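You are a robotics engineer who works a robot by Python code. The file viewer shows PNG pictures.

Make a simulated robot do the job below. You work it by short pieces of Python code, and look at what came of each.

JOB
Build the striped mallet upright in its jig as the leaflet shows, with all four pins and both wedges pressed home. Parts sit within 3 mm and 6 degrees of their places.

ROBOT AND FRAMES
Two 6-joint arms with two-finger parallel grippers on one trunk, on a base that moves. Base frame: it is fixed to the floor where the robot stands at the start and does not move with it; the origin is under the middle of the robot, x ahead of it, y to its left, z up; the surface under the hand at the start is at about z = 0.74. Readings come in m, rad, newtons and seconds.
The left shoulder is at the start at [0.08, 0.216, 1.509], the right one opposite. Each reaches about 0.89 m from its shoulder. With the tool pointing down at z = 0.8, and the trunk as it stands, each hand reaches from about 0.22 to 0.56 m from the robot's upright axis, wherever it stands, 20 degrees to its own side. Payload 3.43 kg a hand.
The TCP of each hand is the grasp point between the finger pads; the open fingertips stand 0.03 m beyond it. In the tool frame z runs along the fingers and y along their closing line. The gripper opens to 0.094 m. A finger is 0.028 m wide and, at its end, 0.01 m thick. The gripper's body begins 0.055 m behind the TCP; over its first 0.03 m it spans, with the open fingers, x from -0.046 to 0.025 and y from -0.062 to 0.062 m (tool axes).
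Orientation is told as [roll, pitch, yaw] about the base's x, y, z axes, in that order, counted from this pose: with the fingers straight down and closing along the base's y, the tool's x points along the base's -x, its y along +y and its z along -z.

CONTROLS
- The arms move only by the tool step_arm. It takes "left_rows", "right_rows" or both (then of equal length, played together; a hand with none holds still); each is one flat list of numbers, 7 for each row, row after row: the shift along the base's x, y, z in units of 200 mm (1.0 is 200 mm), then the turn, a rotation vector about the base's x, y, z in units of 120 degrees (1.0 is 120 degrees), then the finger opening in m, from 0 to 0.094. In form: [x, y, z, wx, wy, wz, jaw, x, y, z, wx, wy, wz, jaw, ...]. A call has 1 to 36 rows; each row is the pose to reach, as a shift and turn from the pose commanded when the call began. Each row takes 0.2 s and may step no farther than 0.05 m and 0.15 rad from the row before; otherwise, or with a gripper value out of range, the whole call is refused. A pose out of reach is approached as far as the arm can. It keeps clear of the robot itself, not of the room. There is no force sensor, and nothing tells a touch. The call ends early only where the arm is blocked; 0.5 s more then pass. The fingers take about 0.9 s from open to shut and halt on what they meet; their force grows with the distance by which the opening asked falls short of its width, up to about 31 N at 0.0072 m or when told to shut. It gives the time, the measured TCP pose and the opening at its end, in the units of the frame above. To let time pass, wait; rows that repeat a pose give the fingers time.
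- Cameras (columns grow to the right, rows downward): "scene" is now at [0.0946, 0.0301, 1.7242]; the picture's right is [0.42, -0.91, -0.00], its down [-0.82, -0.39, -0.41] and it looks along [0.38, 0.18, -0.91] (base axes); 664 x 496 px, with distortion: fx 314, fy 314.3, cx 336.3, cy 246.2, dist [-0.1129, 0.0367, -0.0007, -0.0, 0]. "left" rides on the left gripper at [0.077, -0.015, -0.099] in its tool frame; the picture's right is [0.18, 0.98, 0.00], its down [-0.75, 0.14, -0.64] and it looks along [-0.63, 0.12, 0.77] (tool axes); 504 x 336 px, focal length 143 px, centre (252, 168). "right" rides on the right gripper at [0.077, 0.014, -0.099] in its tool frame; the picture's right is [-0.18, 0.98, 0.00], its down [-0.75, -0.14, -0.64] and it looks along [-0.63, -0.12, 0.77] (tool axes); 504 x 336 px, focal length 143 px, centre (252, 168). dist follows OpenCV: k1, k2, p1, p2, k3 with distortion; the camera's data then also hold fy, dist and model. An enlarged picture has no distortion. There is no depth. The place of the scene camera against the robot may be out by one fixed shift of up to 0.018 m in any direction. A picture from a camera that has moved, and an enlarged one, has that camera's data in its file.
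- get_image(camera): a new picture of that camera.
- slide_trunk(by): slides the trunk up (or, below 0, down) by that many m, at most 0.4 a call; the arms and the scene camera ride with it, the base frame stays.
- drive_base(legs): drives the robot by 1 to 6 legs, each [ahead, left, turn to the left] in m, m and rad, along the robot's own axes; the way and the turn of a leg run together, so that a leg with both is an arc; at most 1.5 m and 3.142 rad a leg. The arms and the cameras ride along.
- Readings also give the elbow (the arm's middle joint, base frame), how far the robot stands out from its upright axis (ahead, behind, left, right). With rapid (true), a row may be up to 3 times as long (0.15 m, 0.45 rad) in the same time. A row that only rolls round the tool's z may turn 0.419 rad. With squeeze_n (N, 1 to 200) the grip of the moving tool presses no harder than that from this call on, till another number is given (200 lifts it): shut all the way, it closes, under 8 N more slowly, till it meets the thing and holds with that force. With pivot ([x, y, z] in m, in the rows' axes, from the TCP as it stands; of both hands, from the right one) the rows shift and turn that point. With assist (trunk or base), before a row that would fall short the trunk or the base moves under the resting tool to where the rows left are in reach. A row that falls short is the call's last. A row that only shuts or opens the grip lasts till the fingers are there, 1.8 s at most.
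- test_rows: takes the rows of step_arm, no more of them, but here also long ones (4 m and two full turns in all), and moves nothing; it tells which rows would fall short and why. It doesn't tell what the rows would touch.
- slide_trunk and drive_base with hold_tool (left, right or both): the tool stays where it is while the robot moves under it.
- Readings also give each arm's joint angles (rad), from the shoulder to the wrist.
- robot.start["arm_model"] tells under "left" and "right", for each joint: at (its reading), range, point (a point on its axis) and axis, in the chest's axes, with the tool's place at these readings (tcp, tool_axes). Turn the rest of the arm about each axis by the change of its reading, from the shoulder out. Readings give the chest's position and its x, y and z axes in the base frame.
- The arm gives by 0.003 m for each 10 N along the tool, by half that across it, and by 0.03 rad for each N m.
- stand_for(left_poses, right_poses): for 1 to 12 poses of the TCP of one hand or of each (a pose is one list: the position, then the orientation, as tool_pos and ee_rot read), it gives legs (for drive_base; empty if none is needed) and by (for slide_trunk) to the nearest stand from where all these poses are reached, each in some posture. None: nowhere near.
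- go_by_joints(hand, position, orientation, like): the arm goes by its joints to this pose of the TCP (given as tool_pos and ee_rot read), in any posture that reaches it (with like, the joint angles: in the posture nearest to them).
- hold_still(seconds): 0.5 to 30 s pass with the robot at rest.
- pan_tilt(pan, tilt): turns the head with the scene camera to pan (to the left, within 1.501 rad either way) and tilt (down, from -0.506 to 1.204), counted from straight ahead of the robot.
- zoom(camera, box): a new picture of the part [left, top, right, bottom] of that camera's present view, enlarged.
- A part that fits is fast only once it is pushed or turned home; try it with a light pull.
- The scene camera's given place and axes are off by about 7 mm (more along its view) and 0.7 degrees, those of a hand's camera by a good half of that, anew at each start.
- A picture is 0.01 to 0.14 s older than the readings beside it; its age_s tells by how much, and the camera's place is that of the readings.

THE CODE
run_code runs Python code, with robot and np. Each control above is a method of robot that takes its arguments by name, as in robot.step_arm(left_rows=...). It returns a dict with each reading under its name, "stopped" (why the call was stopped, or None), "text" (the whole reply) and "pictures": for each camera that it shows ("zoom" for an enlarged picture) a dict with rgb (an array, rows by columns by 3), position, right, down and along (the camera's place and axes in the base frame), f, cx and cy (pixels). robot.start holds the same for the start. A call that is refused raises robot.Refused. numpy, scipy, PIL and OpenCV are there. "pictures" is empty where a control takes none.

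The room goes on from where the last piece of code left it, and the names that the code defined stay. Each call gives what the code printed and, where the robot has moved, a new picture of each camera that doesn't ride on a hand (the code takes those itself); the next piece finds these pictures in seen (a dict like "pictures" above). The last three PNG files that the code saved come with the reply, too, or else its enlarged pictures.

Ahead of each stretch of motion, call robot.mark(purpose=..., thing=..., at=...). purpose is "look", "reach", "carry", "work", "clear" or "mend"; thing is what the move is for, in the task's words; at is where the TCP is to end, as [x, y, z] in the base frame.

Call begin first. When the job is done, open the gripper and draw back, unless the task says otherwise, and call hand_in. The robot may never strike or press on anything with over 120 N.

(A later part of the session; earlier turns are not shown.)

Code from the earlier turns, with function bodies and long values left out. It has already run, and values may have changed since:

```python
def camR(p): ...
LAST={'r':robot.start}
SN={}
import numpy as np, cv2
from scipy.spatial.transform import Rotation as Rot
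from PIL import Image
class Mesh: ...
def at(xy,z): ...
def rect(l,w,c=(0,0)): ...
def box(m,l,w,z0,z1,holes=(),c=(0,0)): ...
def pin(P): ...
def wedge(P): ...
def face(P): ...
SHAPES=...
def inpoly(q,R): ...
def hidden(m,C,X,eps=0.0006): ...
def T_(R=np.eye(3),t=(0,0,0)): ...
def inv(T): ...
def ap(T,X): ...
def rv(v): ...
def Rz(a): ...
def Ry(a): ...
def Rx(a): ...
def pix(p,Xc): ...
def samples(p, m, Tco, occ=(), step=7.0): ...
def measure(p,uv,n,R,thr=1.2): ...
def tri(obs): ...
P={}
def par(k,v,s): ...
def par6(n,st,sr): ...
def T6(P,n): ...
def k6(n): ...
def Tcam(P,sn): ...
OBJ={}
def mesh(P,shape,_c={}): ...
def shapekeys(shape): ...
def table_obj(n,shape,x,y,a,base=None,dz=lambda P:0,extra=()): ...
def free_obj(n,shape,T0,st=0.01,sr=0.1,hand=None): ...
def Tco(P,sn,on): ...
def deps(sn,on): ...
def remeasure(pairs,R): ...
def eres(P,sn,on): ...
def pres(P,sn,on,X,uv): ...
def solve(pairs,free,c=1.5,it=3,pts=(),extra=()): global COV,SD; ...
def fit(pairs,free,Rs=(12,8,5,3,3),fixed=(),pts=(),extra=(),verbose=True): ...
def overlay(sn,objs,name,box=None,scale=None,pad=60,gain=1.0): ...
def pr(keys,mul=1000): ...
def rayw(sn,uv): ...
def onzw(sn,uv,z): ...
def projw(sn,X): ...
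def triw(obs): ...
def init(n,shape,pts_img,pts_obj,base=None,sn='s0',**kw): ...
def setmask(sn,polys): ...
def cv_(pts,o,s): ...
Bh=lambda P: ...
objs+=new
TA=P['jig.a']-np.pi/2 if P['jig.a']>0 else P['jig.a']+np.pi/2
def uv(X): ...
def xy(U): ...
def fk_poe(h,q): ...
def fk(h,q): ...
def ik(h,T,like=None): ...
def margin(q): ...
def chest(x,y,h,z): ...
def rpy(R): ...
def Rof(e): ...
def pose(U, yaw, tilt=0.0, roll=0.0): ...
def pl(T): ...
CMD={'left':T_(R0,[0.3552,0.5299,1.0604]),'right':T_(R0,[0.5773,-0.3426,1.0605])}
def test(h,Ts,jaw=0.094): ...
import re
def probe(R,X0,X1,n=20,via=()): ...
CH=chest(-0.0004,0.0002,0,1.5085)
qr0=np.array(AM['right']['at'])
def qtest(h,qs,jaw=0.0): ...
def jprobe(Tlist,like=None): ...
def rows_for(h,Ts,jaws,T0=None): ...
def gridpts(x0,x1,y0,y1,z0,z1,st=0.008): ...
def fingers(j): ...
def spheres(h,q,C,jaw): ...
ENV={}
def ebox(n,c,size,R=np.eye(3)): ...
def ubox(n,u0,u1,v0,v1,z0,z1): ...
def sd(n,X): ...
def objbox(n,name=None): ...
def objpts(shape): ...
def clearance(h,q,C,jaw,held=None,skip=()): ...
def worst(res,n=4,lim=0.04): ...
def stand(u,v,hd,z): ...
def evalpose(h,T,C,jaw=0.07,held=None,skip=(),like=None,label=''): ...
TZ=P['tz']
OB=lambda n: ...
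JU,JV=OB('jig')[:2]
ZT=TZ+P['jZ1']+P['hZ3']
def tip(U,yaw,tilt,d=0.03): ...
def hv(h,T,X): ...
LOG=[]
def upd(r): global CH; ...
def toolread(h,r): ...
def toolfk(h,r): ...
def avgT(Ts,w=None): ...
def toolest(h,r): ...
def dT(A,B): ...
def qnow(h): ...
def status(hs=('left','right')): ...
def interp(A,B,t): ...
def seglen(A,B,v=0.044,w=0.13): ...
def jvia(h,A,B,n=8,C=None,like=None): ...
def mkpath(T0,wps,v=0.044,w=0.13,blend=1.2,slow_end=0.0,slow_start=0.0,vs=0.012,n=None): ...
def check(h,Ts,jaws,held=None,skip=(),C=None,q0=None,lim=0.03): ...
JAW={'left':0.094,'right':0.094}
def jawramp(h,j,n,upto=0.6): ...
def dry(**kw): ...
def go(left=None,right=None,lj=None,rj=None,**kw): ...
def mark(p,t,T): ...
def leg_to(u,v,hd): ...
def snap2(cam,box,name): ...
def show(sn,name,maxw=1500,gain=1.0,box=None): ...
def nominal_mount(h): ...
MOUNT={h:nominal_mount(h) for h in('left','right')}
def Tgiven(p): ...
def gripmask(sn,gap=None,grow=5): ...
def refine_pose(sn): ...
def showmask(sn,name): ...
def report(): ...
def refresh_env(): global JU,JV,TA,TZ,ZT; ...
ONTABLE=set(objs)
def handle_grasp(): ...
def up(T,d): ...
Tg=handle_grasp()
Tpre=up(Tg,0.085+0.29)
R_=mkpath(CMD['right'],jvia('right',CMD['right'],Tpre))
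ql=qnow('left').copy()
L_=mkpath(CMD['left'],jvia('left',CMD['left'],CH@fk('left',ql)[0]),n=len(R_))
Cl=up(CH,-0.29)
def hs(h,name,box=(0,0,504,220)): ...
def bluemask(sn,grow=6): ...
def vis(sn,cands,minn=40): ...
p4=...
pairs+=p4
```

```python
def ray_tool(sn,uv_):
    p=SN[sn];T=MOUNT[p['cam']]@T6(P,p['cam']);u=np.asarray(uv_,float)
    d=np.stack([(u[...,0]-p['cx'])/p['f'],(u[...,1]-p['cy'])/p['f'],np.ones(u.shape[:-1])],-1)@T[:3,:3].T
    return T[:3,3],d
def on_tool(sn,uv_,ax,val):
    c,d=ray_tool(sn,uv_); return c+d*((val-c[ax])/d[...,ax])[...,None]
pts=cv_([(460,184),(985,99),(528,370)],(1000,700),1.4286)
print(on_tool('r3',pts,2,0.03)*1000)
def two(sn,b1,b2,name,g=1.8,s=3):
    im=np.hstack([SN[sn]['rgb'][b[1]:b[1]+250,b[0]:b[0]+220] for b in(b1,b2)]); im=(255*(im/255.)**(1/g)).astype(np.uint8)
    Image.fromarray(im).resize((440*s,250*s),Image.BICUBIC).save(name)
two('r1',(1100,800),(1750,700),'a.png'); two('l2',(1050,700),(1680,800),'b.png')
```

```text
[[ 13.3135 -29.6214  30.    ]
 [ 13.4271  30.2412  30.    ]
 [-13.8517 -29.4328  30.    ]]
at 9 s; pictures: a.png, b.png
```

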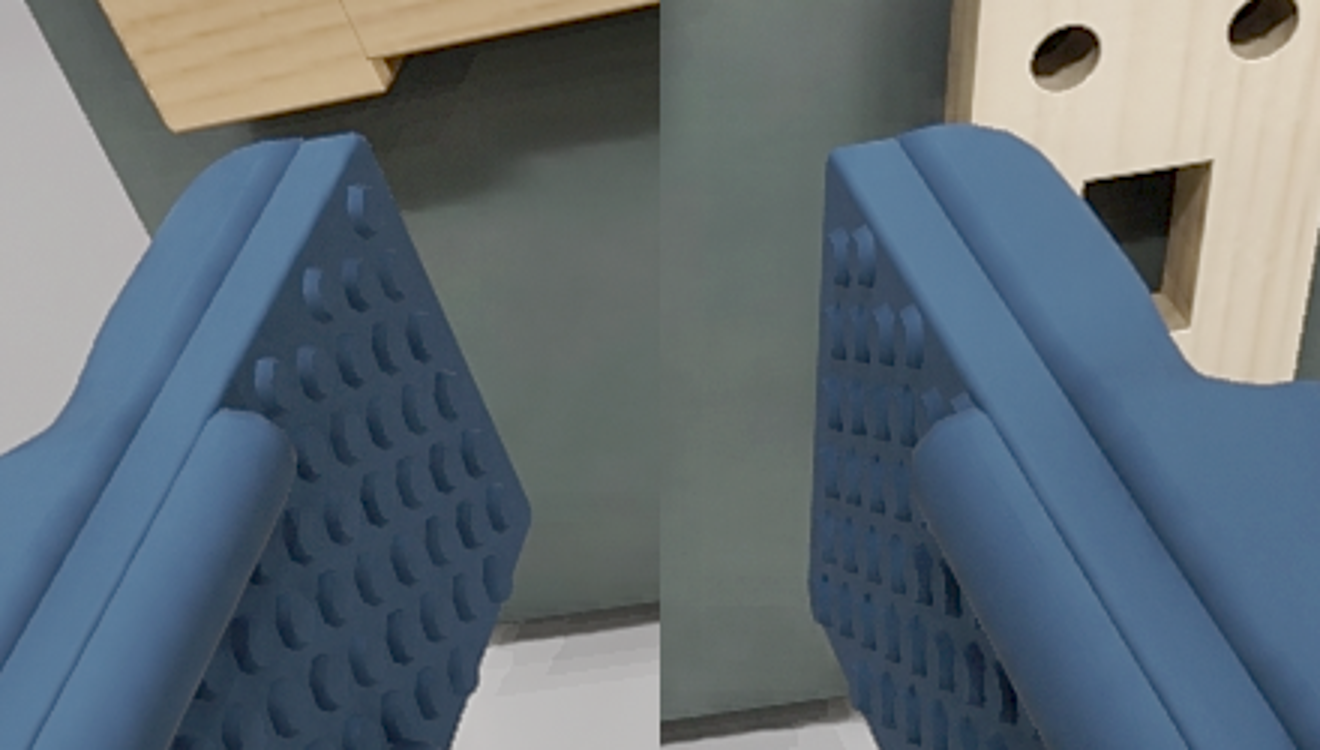

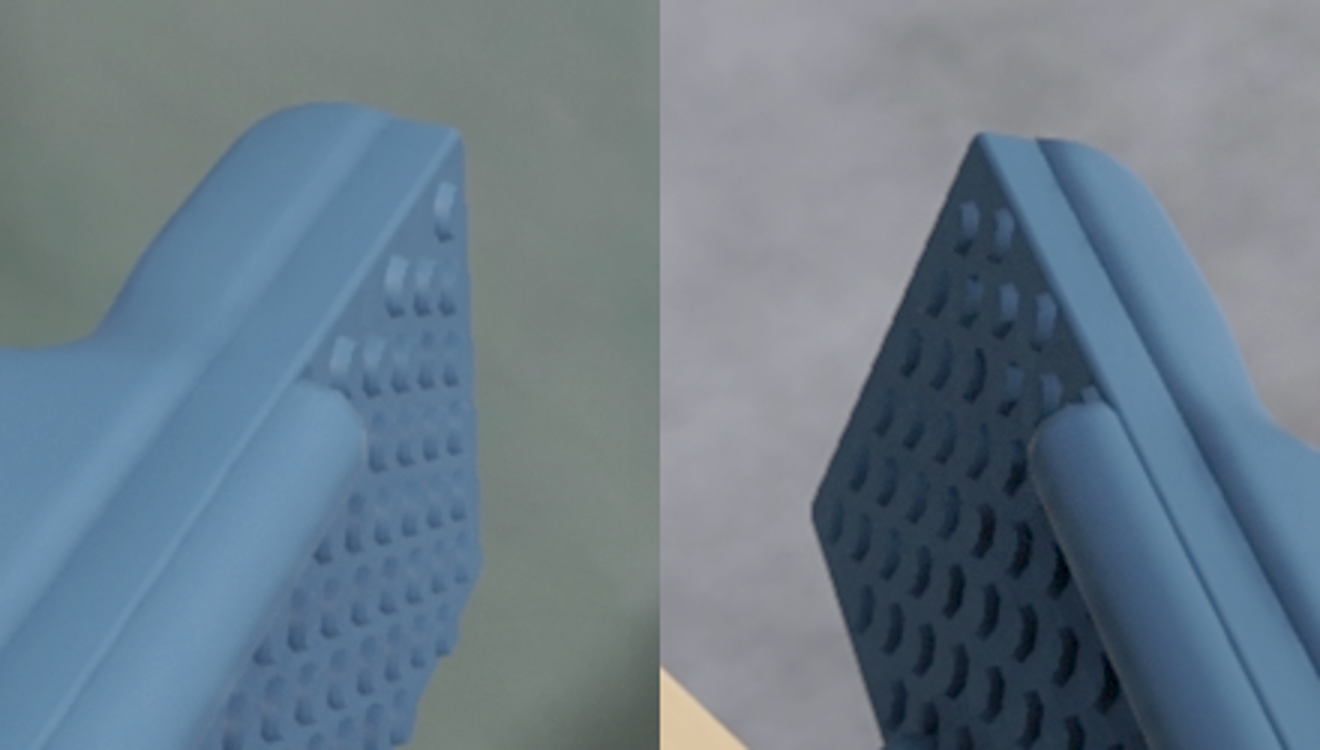

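```python
par('g.x',0.0135,0.0005);par('g.y',0.001,0.0007);par('g.z',0.030,0.0005)
FT=[('r3',0.058,[(1,-1),(1,1),(-1,-1)],pts),
 ('r1',0.0937,[(1,-1),(-1,-1),(1,1),(-1,1)],cv_([(360,133),(532,512)],(1100,800),3)+cv_([(828-660,152),(810-660,612)],(1750,700),3)),
 ('l2',0.094,[(1,-1),(-1,-1),(1,1),(-1,1)],cv_([(461,128),(483,575)],(1050,700),3)+cv_([(979-660,131),(810-660,510)],(1680,800),3))]
def ftres(Q,sn,gap,sg,uv_):
    h=SN[sn]['cam']; X=np.array([[a*Q['g.x'],b*(gap/2+Q['g.y']),Q['g.z']] for a,b in sg])
    return (pix(SN[sn],ap(inv(MOUNT[h]@T6(Q,h)),X))-np.array(uv_)).ravel()/1.0
EX=[(lambda Q,a=a:ftres(Q,*a),k6(SN[a[0]]['cam'])+['g.x','g.y','g.z']) for a in FT]
def face(P):
    m=Mesh(); H,c=P['fH'],P['fC']; T=P['fT']
    pr_=np.array([[0,c],[0,H-c],[-c,H],[-T,H],[-T,0],[-c,0]])
    F=[np.c_[pr_[:,0],np.full(6,y),pr_[:,1]] for y in(-P['fW']/2,P['fW']/2)]; m.loft(F); m.cap(F[0]); m.cap(F[1])
    box(m,P['fLt'],P['fW']-2*P['fLi'],P['fLi'],H-P['fLi'],c=(-T-P['fLt']/2,0))
    a,b,d=P['fDm']/2,P['fDi']/2,P['fDd']; R=np.array([[0,-a],[d,-b],[d,b],[0,a]]); t=P['fDc']; R2=np.array([[0,-a+t],[d-P['fDe'],-b+t],[d-P['fDe'],b-t],[0,a-t]])
    rs=[at(R2,P['fZ0']),at(R,P['fZ0']+P['fDz']),at(R,P['fZ1']-P['fDz']),at(R2,P['fZ1'])]
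    m.loft(rs); m.cap(rs[0]); m.cap(rs[-1]); return m.done()
fit([],lambda k:True,Rs=(3,3),fixed=pairs,extra=EX,verbose=False); report(); pr(['g.x','g.y','g.z'])
for a in FT: print(ftres(P,*a).round(1))
show('l2','a.png',box=(660,360,1060,600)); show('l1','b.png',box=(1200,20,1520,300),maxw=1100); show('r2','c.png',box=(1320,990,1500,1140),maxw=900)
refresh_env(); Tg=handle_grasp(); print(uv(Tg[:3,3]), dT(Tg,SN['r3']['tool']['right']))
```

```text
scene.tx=-8.42(0.71) scene.ty=-3.74(0.68) scene.tz=-10.45(0.81) scene.rx=-17.08(0.59) scene.ry=-2.25(0.61) scene.rz=12.97(0.57)
left.tx=3.21(0.15) left.ty=1.28(0.31) left.tz=1.52(0.71) left.rx=-1.58(0.79) left.ry=2.86(0.78) left.rz=-0.17(0.73)
right.tx=-0.20(0.12) right.ty=-0.24(0.31) right.tz=2.77(0.74) right.rx=-4.78(0.75) right.ry=-3.16(0.65) right.rz=-13.08(0.63)
tz=739.41(0.82)
g.x=13.76(0.08) g.y=0.83(0.20) g.z=29.95(0.41)
[ 0.4 -0.7 -0.7  0.4 -0.1  1.1]
[ 0.   0.1  0.2  2.2  0.2  0.3 -0.3 -3.7]
[ 0.3 -0.2 -0.6 -0.3  0.2 -0.1  0.1  0.9]
l2 scale 3.7500 (240, 400, 3)
l1 scale 3.4375 (280, 320, 3)
r2 scale 5.0000 (150, 180, 3)
[ 0.69   -0.4048  0.7741] [  1.7  -0.2 -87.5  -6.1   1.5   3.3]
at 9 s; pictures: a.png, b.png, c.png
```

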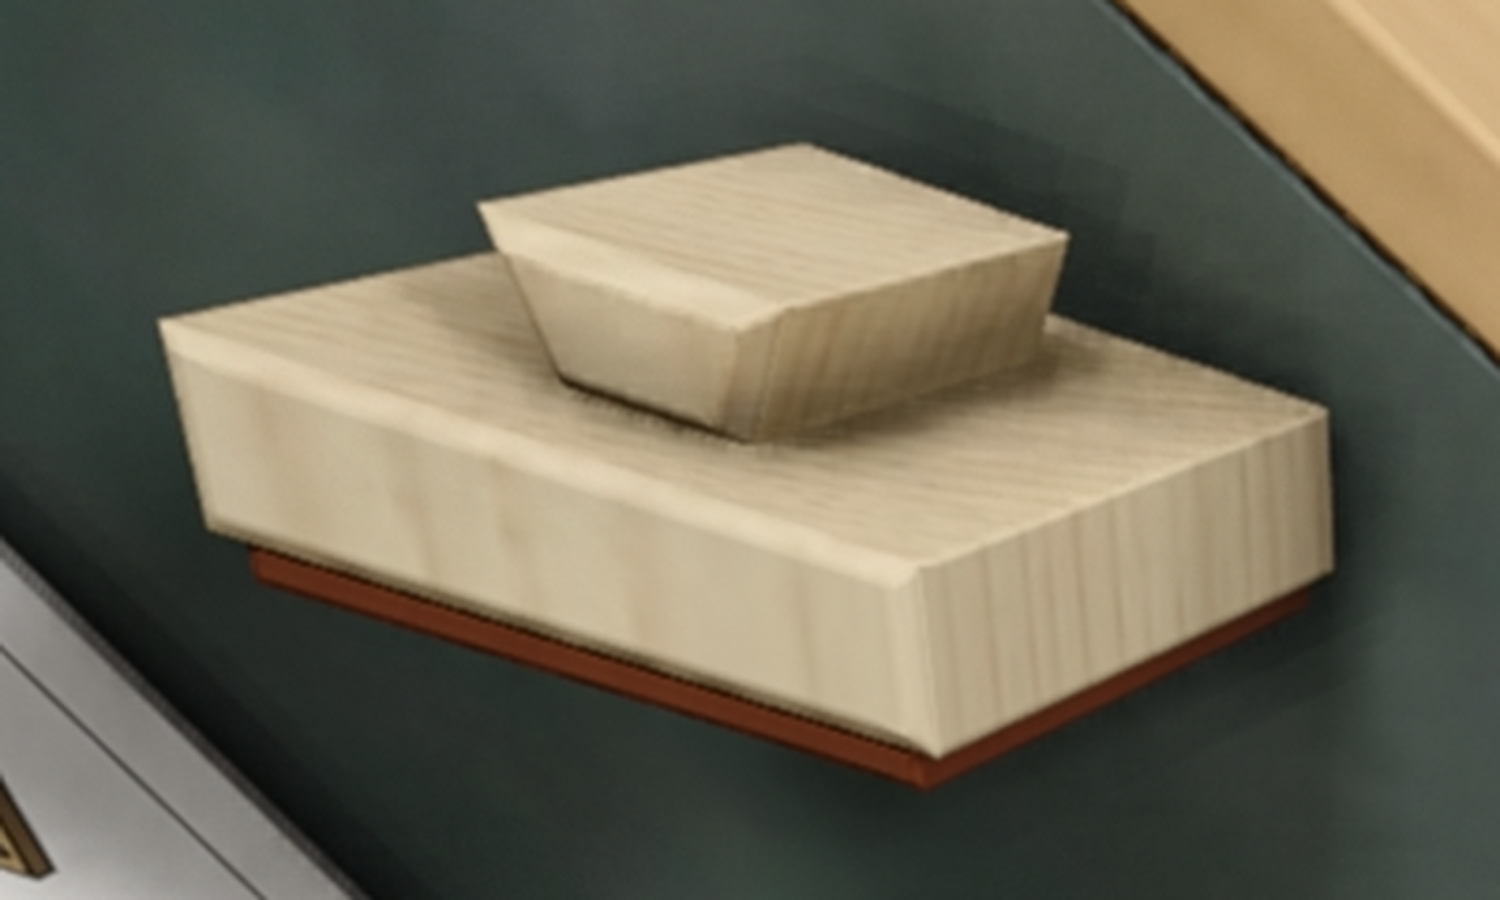

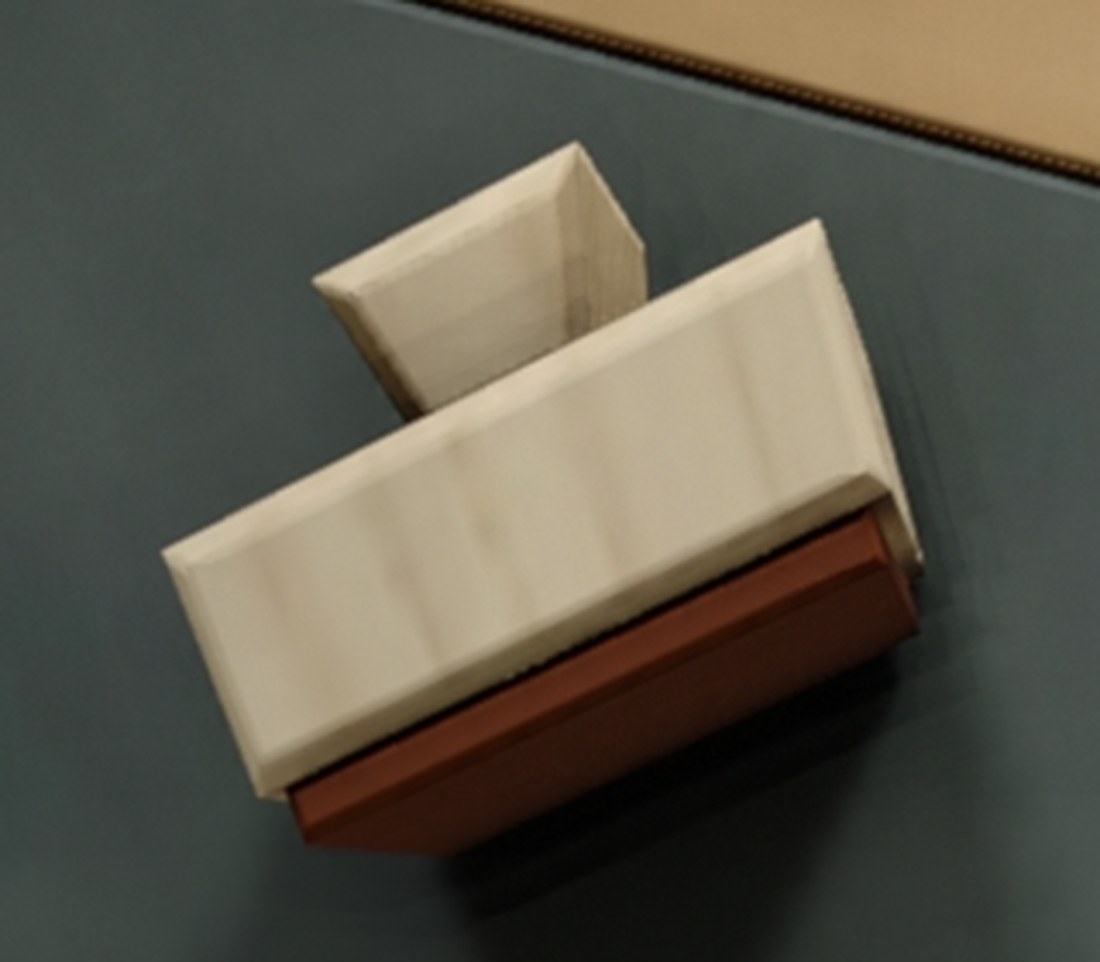

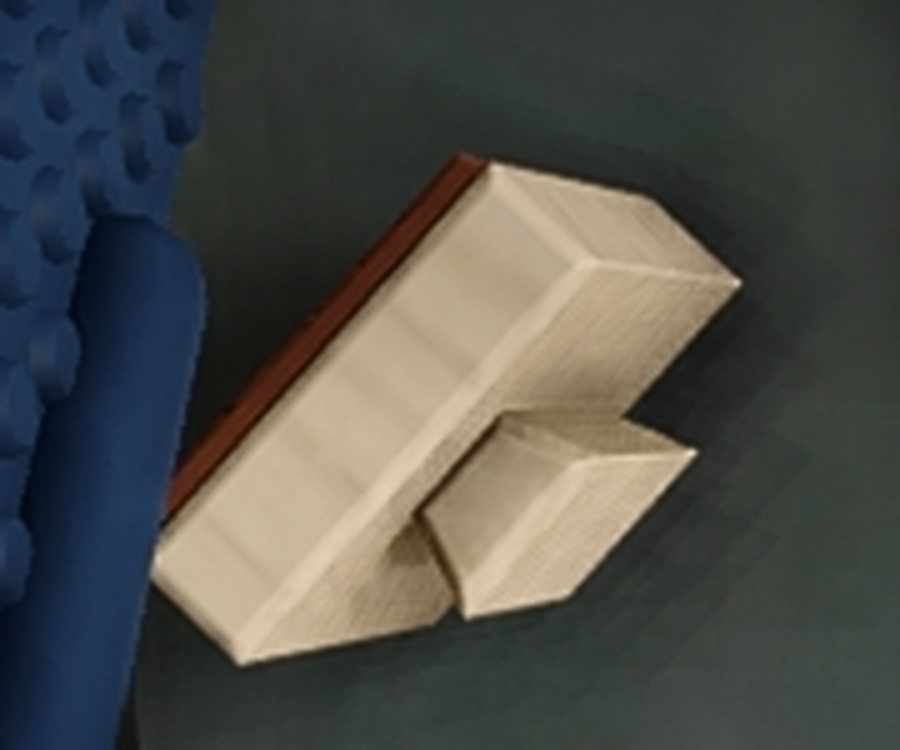

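```python
def face(P):
    m=Mesh(); H,c=P['fH'],P['fC']; T=P['fT']; W=P['fW']
    R=rect(T,W,(-T/2,0)); R2=rect(T-2*c,W-2*c,(-T/2,0)); rs=[at(R2,0),at(R,c),at(R,H-c),at(R2,H)]
    m.loft(rs); m.cap(rs[0]); m.cap(rs[-1])
    box(m,P['fLt'],W-2*P['fLi'],P['fLi'],H-P['fLi'],c=(-T-P['fLt']/2,0))
    a,b,d=P['fDm']/2,P['fDi']/2,P['fDd']; R=np.array([[0,-a],[d,-b],[d,b],[0,a]]); t=P['fDc']; R2=np.array([[0,-a+t],[d-t,-b+1.35*t],[d-t,b-1.35*t],[0,a-t]])
    rs=[at(R2,P['fZ0']),at(R,P['fZ0']+P['fDz']),at(R,P['fZ1']-P['fDz']),at(R2,P['fZ1'])]
    m.loft(rs); m.cap(rs[0]); m.cap(rs[-1]); return m.done()
SHAPES['face']=(face,'f')
for k,v in dict(fC=1.5,fDc=1.5,fDz=2,fT=16,fLt=3,fLi=2,fDd=12,fDm=16,fDi=24,fZ0=14.5,fZ1=69.5,fH=84,fW=58).items(): par(k,v/1000,0.001)
pf=[a for a in pairs if a[1] in('F1','F2')]
fit(pf,lambda k:k.split('.')[0] in('F1','F2'),Rs=(8,5,4),verbose=False); fit(pf,lambda k:k.split('.')[0] in('F1','F2') or (k[0]=='f' and '.' not in k),Rs=(3,3,2,2)); pr(shapekeys('face'))
CMD['right']=SN['r3']['tool']['right'].copy()
R_=mkpath(CMD['right'],[Tg],slow_end=0.02)
assert check('right',R_,[0.058]*99)
go(right=R_)
go(right=[CMD['right']],rj=[0.0]); status(['right'])
hs('right','r4',box=(130,0,400,220)); show('r4','a.png')
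```

```text
s0/F1:166,0.43 l0/F1:206,0.53 s1/F1:96,0.44 r1/F1:190,0.39 l1/F2:224,0.32 r2/F1:127,0.30 r3/F1:205,0.45 l2/F2:357,0.60
fT=16.03(0.08) fW=57.99(0.12) fH=84.48(0.13) fLt=3.15(0.13) fLi=1.94(0.14) fDm=15.52(0.47) fDi=23.92(0.22) fDd=12.59(0.11) fZ0=14.08(0.45) fZ1=69.72(0.28) fC=1.73(0.06) fDc=2.36(0.16) fDz=2.80(0.38)
right 5 rows; margin 0.35 j5 @0 dq 0.10 Dmax 0.647 qend [ 0.07  0.68  0.88 -0.78 -1.48 -1.64] | fing-table:2@4 fing-hand0:5@2 body-hand0:18@4 fing-F1:24@4
right end - aim [-2.5 -0.5  1.7 -9.3 -1.  -7.6] gap 0.0586
right end - aim [ 1.3  1.5  0.7  0.5 -1.4  2.3] gap 0.0357
t 11.4 base uv [ 0.0331 -0.0018] hd -0.00 chest [0.0294, 0.0104, 1.2186]
right uvz [ 0.6891 -0.4035  0.7765] gap 0.0357 q [ 0.07   0.689  0.862 -0.792 -1.485 -1.63 ] read-fk [ 0.8  1.4  0.5 -0.8 -0.7  0.5]
r4 scale 0.9259 (1320, 1620, 3)
at 11 s; pictures: scene, a.png
```

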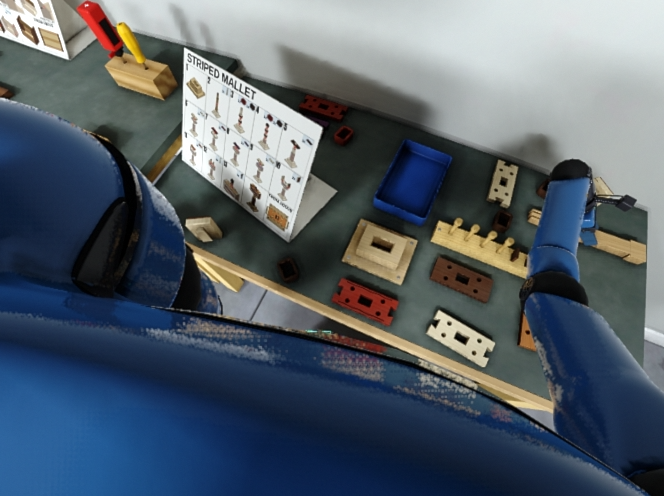

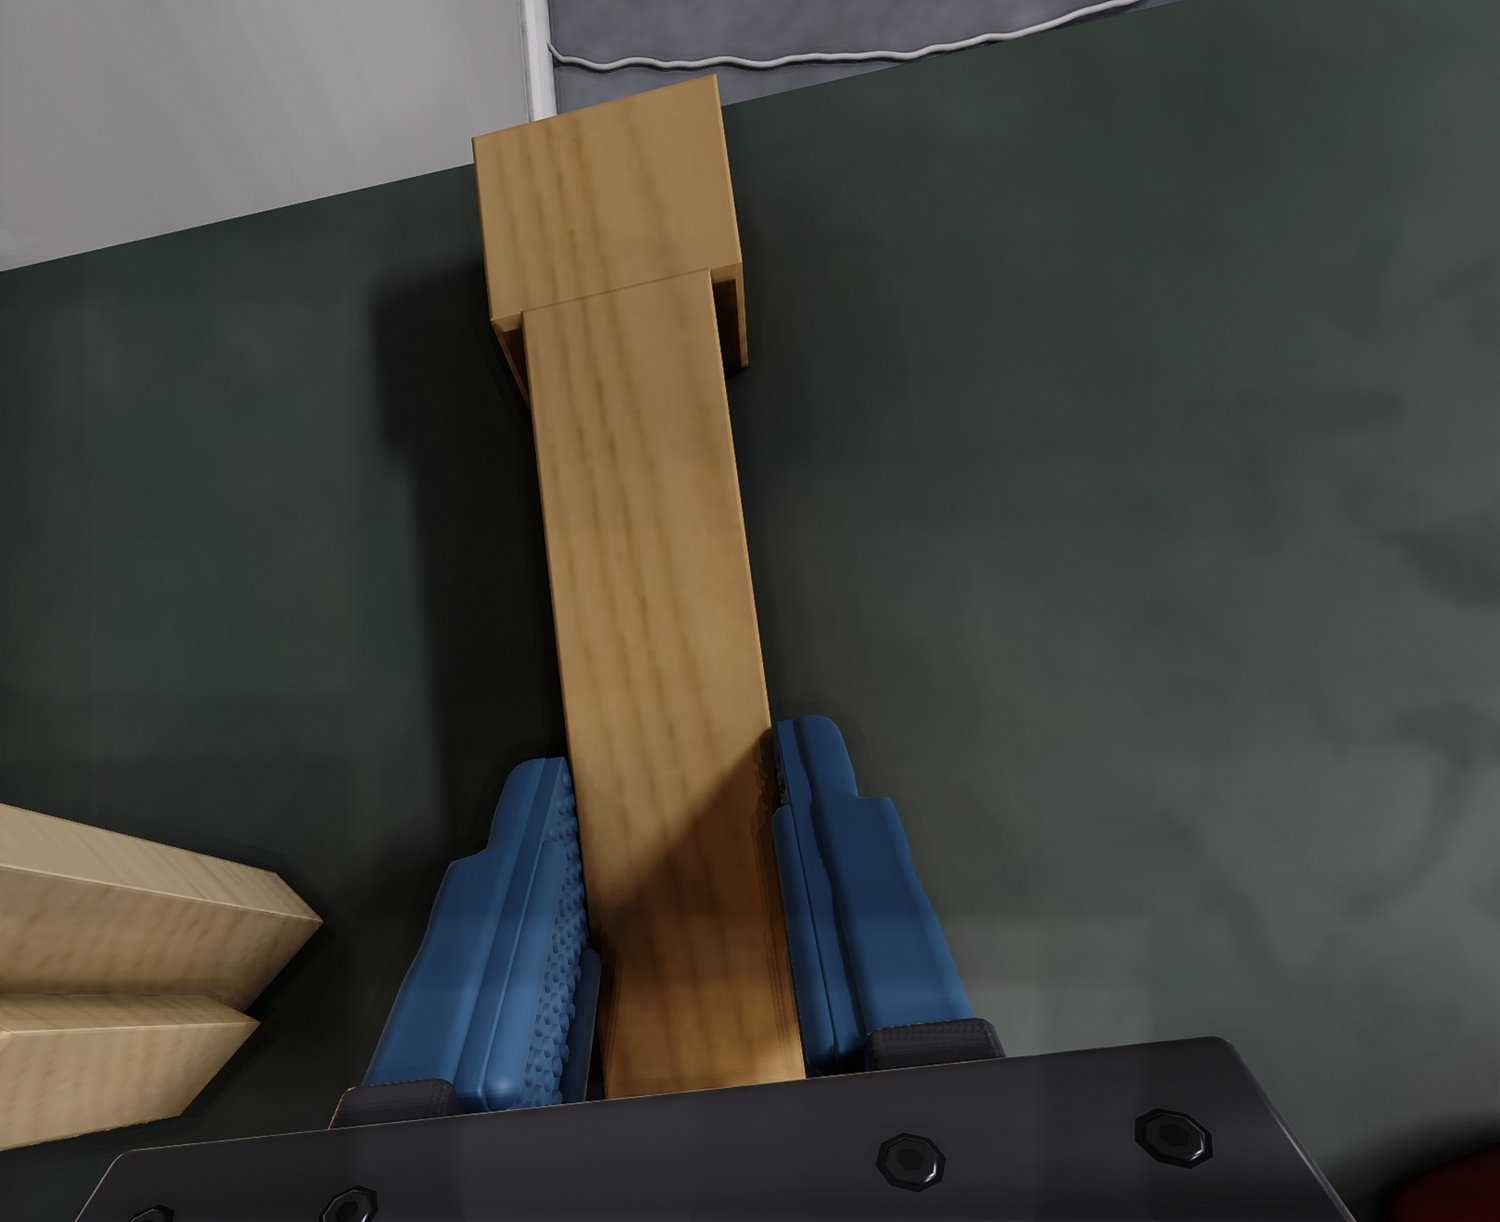

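```python
def chest_est():
    # average the chest readings since the base last moved; height since the trunk last moved
    b=np.array(LOG[-1]['robot x, y, heading']); tr=LOG[-1]['trunk travel left (down, up)'][1]
    L=[]
    for r in LOG[::-1]:
        if np.abs(np.array(r['robot x, y, heading'])-b).max()>0.002: break
        L.append(r)
    xy_=np.mean([r['chest position'][:2] for r in L],0); z=np.mean([r['chest position'][2] for r in L if abs(r['trunk travel left (down, up)'][1]-tr)<0.0015])
    R=Rot.from_matrix([camR(dict(zip(('right','down','along'),r['chest axes']))) for r in L]).mean().as_matrix()
    return T_(R,np.r_[xy_,z])
for r in LOG: print(r['time'],r['robot x, y, heading'],r['chest position'],r['trunk travel left (down, up)'],np.array(r['chest axes']).ravel()[[1,2,5]],r['right_joint angles'])
CH=chest_est()
def rel(A,T0,T1): return T_(T1[:3,:3]@T0[:3,:3].T@A[:3,:3],A[:3,3]+T1[:3,3]-T0[:3,3])
A=up(CH,1.5087-CH[2,3])@fk('right',qr0)[0]
A=rel(A,toolest('right',LOG[1]),Tpre); print('aim q',ik('right',inv(up(CH,1.5087-CH[2,3]))@A,qr0)[0],LOG[2]['right_joint angles'])
A=up(A,CH[2,3]-1.5087); A=rel(A,SN['r3']['tool']['right'],Tg); print('aim q',ik('right',inv(CH)@A,qr0)[0],LOG[-1]['right_joint angles'])
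print(dT(CH@fk('right',qnow('right'))[0],A))
```

```text
0.0 [-0.002, -0.0003, -0.0] [-0.0004, 0.0002, 1.5085] [-0.84, 0.0] [ 0.     -0.0002  0.    ] [0.25, 0.48, 0.0, 1.4, 0.0, -1.88, -0.25]
1.6 [0.0318, 0.0087, 0.325] [0.0313, 0.0093, 1.5085] [-0.84, 0.0] [0.3163 0.     0.0008] [0.25, 0.48, 0.0, 1.4, 0.0, -1.88, -0.25]
5.1 [0.0318, 0.0088, 0.325] [0.0302, 0.0103, 1.5094] [-0.84, 0.0] [ 0.3157 -0.0001 -0.0001] [0.073, 0.679, 0.0, 1.154, -0.78, -1.679, -1.831]
9.0 [0.0318, 0.0088, 0.325] [0.0318, 0.0105, 1.2178] [-0.55, 0.29] [ 0.3157 -0.0004 -0.0001] [0.073, 0.681, 0.0, 1.155, -0.78, -1.681, -1.831]
10.2 [0.0317, 0.0088, 0.325] [0.0293, 0.0102, 1.2187] [-0.55, 0.29] [ 0.3155  0.0007 -0.0004] [0.07, 0.686, 0.0, 0.867, -0.792, -1.487, -1.632]
11.4 [0.0319, 0.0089, 0.325] [0.0294, 0.0104, 1.2186] [-0.55, 0.29] [ 0.3159  0.0007 -0.0005] [0.07, 0.689, 0.0, 0.862, -0.792, -1.485, -1.63]
aim q [ 0.0732  0.681   0.      1.1482 -0.7847 -1.6773 -1.8282] [0.073, 0.679, 0.0, 1.154, -0.78, -1.679, -1.831]
aim q [ 0.0729  0.6862  0.      0.862  -0.7886 -1.4777 -1.6343] [0.07, 0.689, 0.0, 0.862, -0.792, -1.485, -1.63]
[-0.1  1.1  2.1 -2.9 -1.5 -5.2]
at 11 s; pictures: none, as the robot has not moved
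```

```python
AIM={'right':A.copy(),'left':CH@fk('left',qnow('left'))[0]}
def upd(r):
    global CH
    old=CH.copy(); LAST['r']=r; LOG.append({k:v for k,v in r.items() if k not in('pictures','text')})
    CH=chest_est()
    for h in('left','right'): CMD[h]=avgT([toolread(h,r),toolfk(h,r),CH@fk(h,qnow(h))[0]],[2,1,1])
    if r['stopped']: print('STOPPED:',r['stopped'])
    return r
def ride(fn,**kw):
    old=CH.copy(); r=upd(fn(**kw))
    for h in AIM: AIM[h]=CH@inv(old)@AIM[h]
    return r
def slide(by): return ride(robot.slide_trunk,by=float(by))
def drive(*legs): return ride(robot.drive_base,legs=list(legs))
def go(left=None,right=None,lj=None,rj=None,**kw):
    # the poses are aims, in the same terms as AIM
    pl={h:(Ts,jawramp(h,j,len(Ts))) for h,Ts,j in(('left',left,lj),('right',right,rj)) if Ts is not None}
    n=max(len(v[0]) for v in pl.values())
    for h,(Ts,js) in pl.items(): pl[h]=(list(Ts)+[Ts[-1]]*(n-len(Ts)),js+[js[-1]]*(n-len(js)))
    for a in range(0,n,36):
        r=robot.step_arm(**{h+'_rows':rows_for(h,Ts[a:a+36],js[a:a+36],AIM[h]) for h,(Ts,js) in pl.items()},**kw)
        for h,(Ts,js) in pl.items(): AIM[h]=Ts[a:a+36][-1].copy(); JAW[h]=js[a:a+36][-1]
        upd(r)
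        if r['stopped']:
            print(r['text'])
            for h in pl: AIM[h]=CMD[h].copy()
            break
    for h in pl: print(h,'t',r['time'],'end - aim',dT(CMD[h],AIM[h]),'gap',r[h+'_finger_gap'])
    return r
def dry(**kw):
    a={h+'_rows':rows_for(h,Ts[:36],[0.05]*len(Ts[:36]),AIM[h]) for h,Ts in kw.items()}; t=robot.test_rows(**a)['text']; print(t); return 'every row' in t
def selftest(h,Ts,C,like=None):
    # would these poses be clear of the robot itself with the chest at C? (dry run in the present chest's terms)
    qs=[];q=qnow(h) if like is None else like
    for T in Ts: q=ik(h,inv(C)@T,q)[0]; qs.append(q)
    q0=qnow(h); path=[q0+(qs[0]-q0)*k/14 for k in range(1,14)]+qs
    t=robot.test_rows(**{h+'_rows':rows_for(h,[CH@fk(h,q)[0] for q in path],[0.05]*len(path),AIM[h])})['text']; return t[:170]
def gripmask(sn,gap=None,grow=4):
    p=SN[sn]; h=p['cam']; j=p['read'][h+'_finger_gap'] if gap is None else gap
    Ti=inv(MOUNT[h]@T6(P,h)); m=np.zeros(p['rgb'].shape[:2],np.uint8)
    bx=[(-.046,.0225,-.051,.051,-.10,-.0585)]
    for s in(1,-1):
        for b in[(-.014,.014,0,.0105,.008,.0302),(-.0145,.0145,0,.018,-.05,.009),(-.015,.015,-.0012,.005,-.05,.004),(-.015,.015,.003,.021,-.064,-.044)]:
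            bx.append((b[0],b[1],s*(j/2+b[2]),s*(j/2+b[3]),b[4],b[5]))
    for b in bx:
        X=np.array([[x,y,z] for x in b[:2] for y in b[2:4] for z in b[4:]])
        cv2.fillConvexPoly(m,cv2.convexHull(np.clip(pix(p,ap(Ti,X)),-2e4,2e4).astype(np.int32)),1)
    p['mask']=cv2.dilate(m,np.ones((2*grow+1,2*grow+1),np.uint8))
gripmask('r4'); showmask('r4','a.png')
Tin=inv(SN['r4']['tool']['right'])@OBJ['hand0']['T'](P); free_obj('handH','handle',Tin,0.004,0.05,hand='right')
fit([('r4','handH')],lambda k:k.startswith('handH'),Rs=(20,12,6,3)); pr(k6('handH')); print(OBJ['handH']['T'](P))
Tsock=OBJ['jig']['T'](P)@T_(np.eye(3),[0,0,P['jZ1']])
Tp=Tsock@inv(OBJ['handH']['T'](P)); print(uv(Tp[:3,3]),uv(Tp[:3,2]))
if uv(Tp[:3,2])[0]<0: Tsock=Tsock@T_(Rz(np.pi)); Tp=Tsock@inv(OBJ['handH']['T'](P))
back=Tp.copy(); back[:3,3]+=xy([-0.055,0,0.03])
for dz in[0,0.08,0.16,0.29]:
    C=up(CH,dz); print(dz)
    for T in(up(Tp,0.07),Tp,back): evalpose('right',T,C,0.036)
    print(selftest('right',[up(Tp,0.07),Tp,back],C))
```

```text
r4/handH:154,0.32
handH.tx=0.94(0.09) handH.ty=-0.55(0.30) handH.tz=-2.20(0.33) handH.rx=-8.59(5.00) handH.ry=-4.69(0.96) handH.rz=-24.74(8.42)
[[-0.0176  0.7194 -0.6944  0.0911]
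 [ 0.9997  0.0252  0.0008 -0.0006]
 [ 0.0181 -0.6942 -0.7196  0.1299]
 [ 0.      0.      0.      1.    ]]
[0.4074 0.0646 0.9074] [ 0.6941  0.0196 -0.7196]
0
 q [-1.07  0.23  2.36 -0.72 -2.01  0.52] D 0.330 margin -0.00(j5) 
 q [-1.07  0.07  2.27 -0.66 -1.82  0.69] D 0.356 margin 0.19(j5) 
 q [-1.23  0.08  2.38 -0.78 -1.99  0.69] D 0.323 margin 0.02(j5) 
right hand would fall short: row 14, 15, 16 (row 14: the arm would meet the robot's body; short by 0.035 m and 0.14 rad; no clear posture reaches the last pose from here;
0.08
 q [-1.07  0.05  2.25 -0.66 -1.79  0.71] D 0.361 margin 0.21(j5) 
 q [-1.07 -0.05  2.12 -0.64 -1.6   0.86] D 0.399 margin 0.40(j5) 
 q [-1.23 -0.07  2.25 -0.72 -1.77  0.9 ] D 0.363 margin 0.23(j5) 
right hand would fall short: row 14, 15, 16 (row 14: the arm would meet the robot's body; short by 0.033 m and 0.14 rad; no clear posture reaches the last pose from here;
0.16
 q [-1.07 -0.06  2.09 -0.64 -1.58  0.88] D 0.406 margin 0.43(j5) 
 q [-1.07 -0.1   1.92 -0.65 -1.4   1.01] D 0.453 margin 0.61(j5) 
 q [-1.23 -0.15  2.06 -0.7  -1.57  1.08] D 0.415 margin 0.44(j5) 
right hand would fall short: row 14, 15, 16 (row 14: the arm would meet the robot's body; short by 0.007 m and 0.035 rad; no clear posture reaches the last pose from here
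0.29
 q [-1.07 -0.11  1.73 -0.68 -1.25  1.13] D 0.497 margin 0.76(j5) 
 q [-1.07 -0.08  1.48 -0.74 -1.08  1.29] D 0.553 margin 0.80(j0) 
 q [-1.23 -0.16  1.66 -0.75 -1.26  1.35] D 0.515 margin 0.64(j0) 
right hand would fall short: row 14, 15, 16 (row 14: the arm would meet the robot's body; short by 0.008 m and 0.035 rad; no clear posture reaches the last pose from here
at 11 s; pictures: scene, a.png
```

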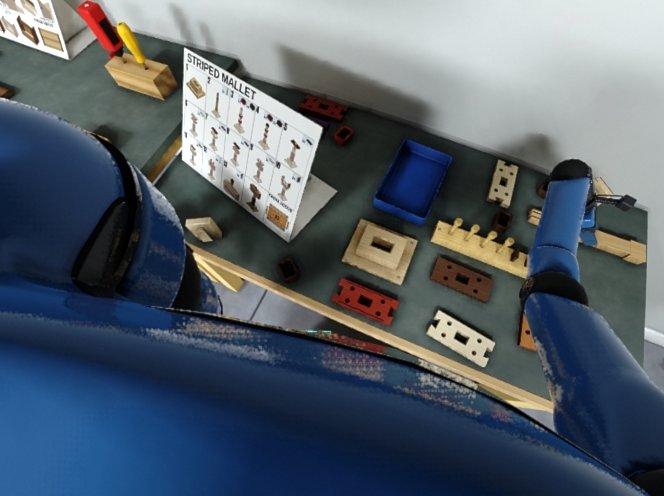

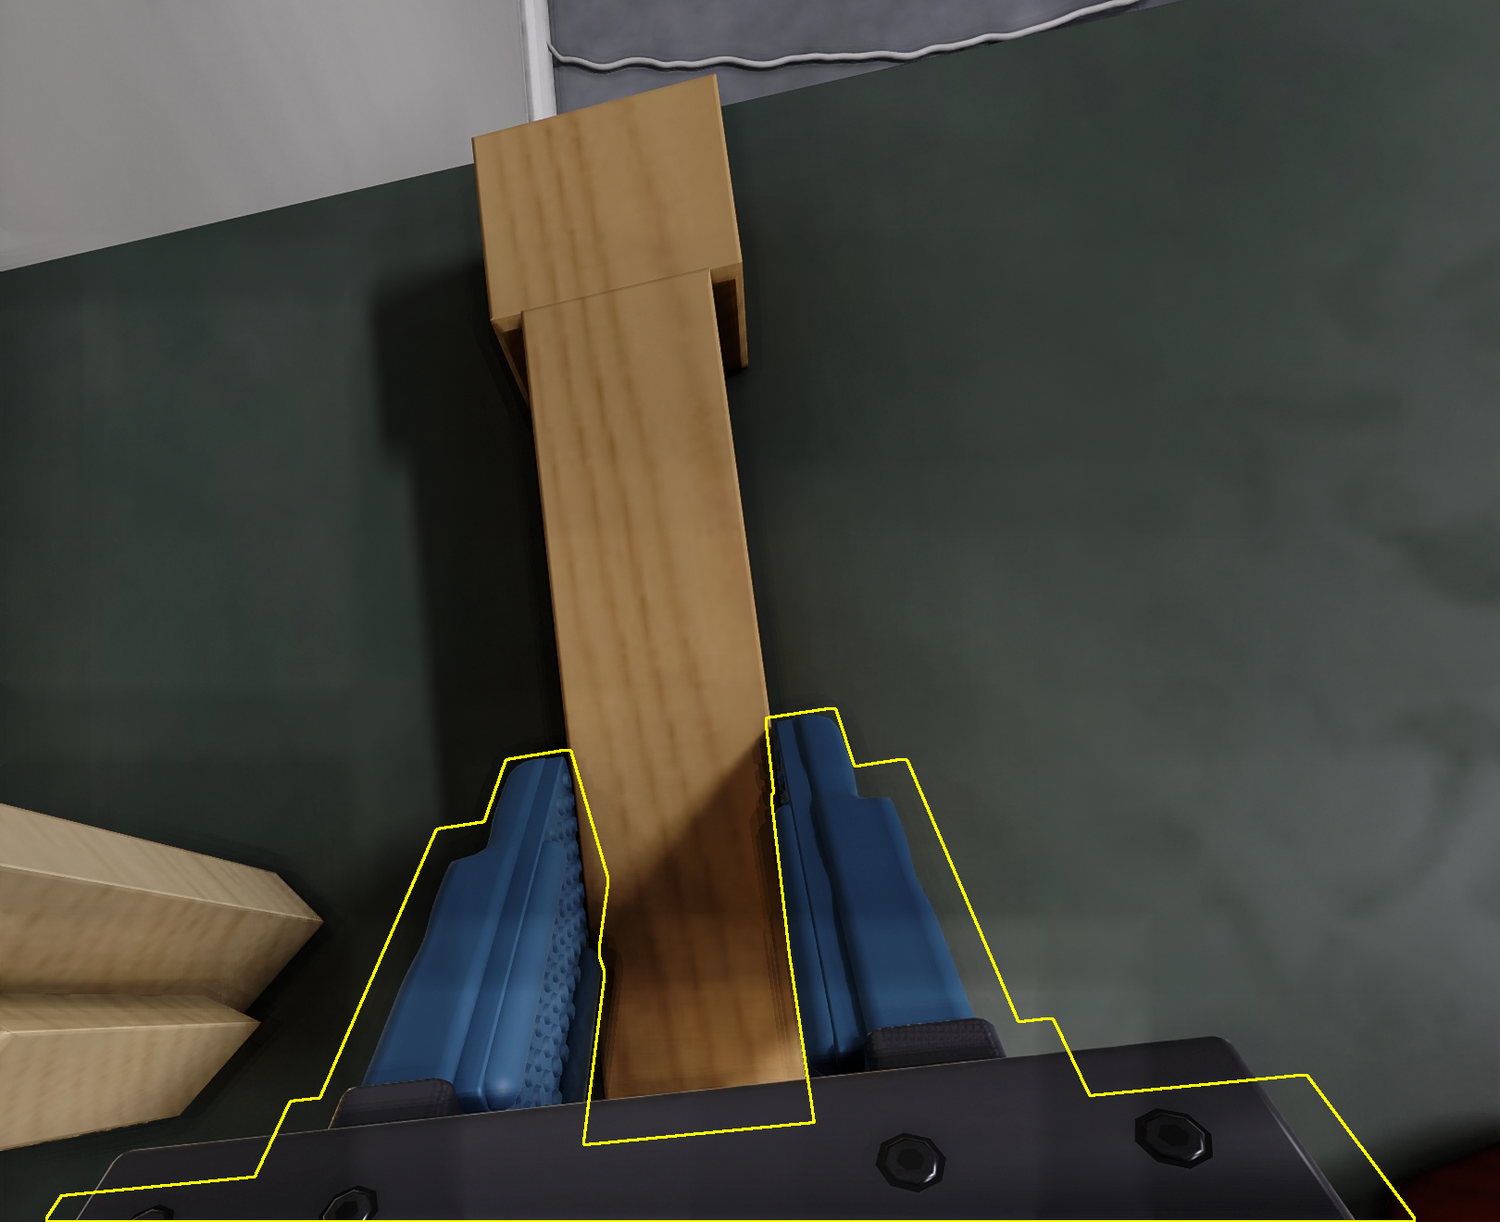

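```python
print(on_tool('r4',cv_([(200,1142),(700,1090),(1200,1037)],(0,0),0.9259),0,0.025)*1000)
def qtest(h,qs,jaw=0.05):
    Ts=[CH@fk(h,q)[0] for q in qs]
    t=robot.test_rows(**{h+'_rows':rows_for(h,Ts,[jaw]*len(Ts),AIM[h])})['text']; m=re.search(r'\(row (\d+): ([^;]*); short by ([\d.]+)',t)
    return None if not m else (int(m.group(1))-1,m.group(2),m.group(3))
q0=qnow('right')
for q2,q4 in[(-0.3,1.9),(-0.1,1.6),(0.1,2.0),(0.3,1.2),(0.6,1.2),(0.9,0.8),(1.2,0.6)]:
    qa=np.array([-0.7,q2,0,q4,0,-1.3,0]); qs=[q0+(qa-q0)*k/10 for k in range(1,11)]+[qa+np.array([-0.025*k,0,0,0,0,0,0]) for k in range(1,27)]
    r=qtest('right',qs); print(q2,q4,r and (round(qs[r[0]][0],3),r))
```

```text
[[ 25.     -37.7294 -55.7208]
 [ 25.       6.6316 -55.7431]
 [ 25.      44.6383 -55.6679]]
-0.3 1.9 (np.float64(-1.1), (25, "the arm would meet the robot's body", '0.004'))
-0.1 1.6 (np.float64(-1.075), (24, "the arm would meet the robot's body", '0.01'))
0.1 2.0 (np.float64(-1.025), (22, "the arm would meet the robot's body", '0.016'))
0.3 1.2 (np.float64(-1.0), (21, "the arm would meet the robot's body", '0.003'))
0.6 1.2 (np.float64(-1.0), (21, "the arm would meet the robot's body", '0.003'))
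0.9 0.8 (np.float64(-0.975), (20, "the arm would meet the robot's body", '0.02'))
1.2 0.6 (np.float64(-0.95), (19, "the arm would meet the robot's body", '0.008'))
at 11 s; pictures: scene
```

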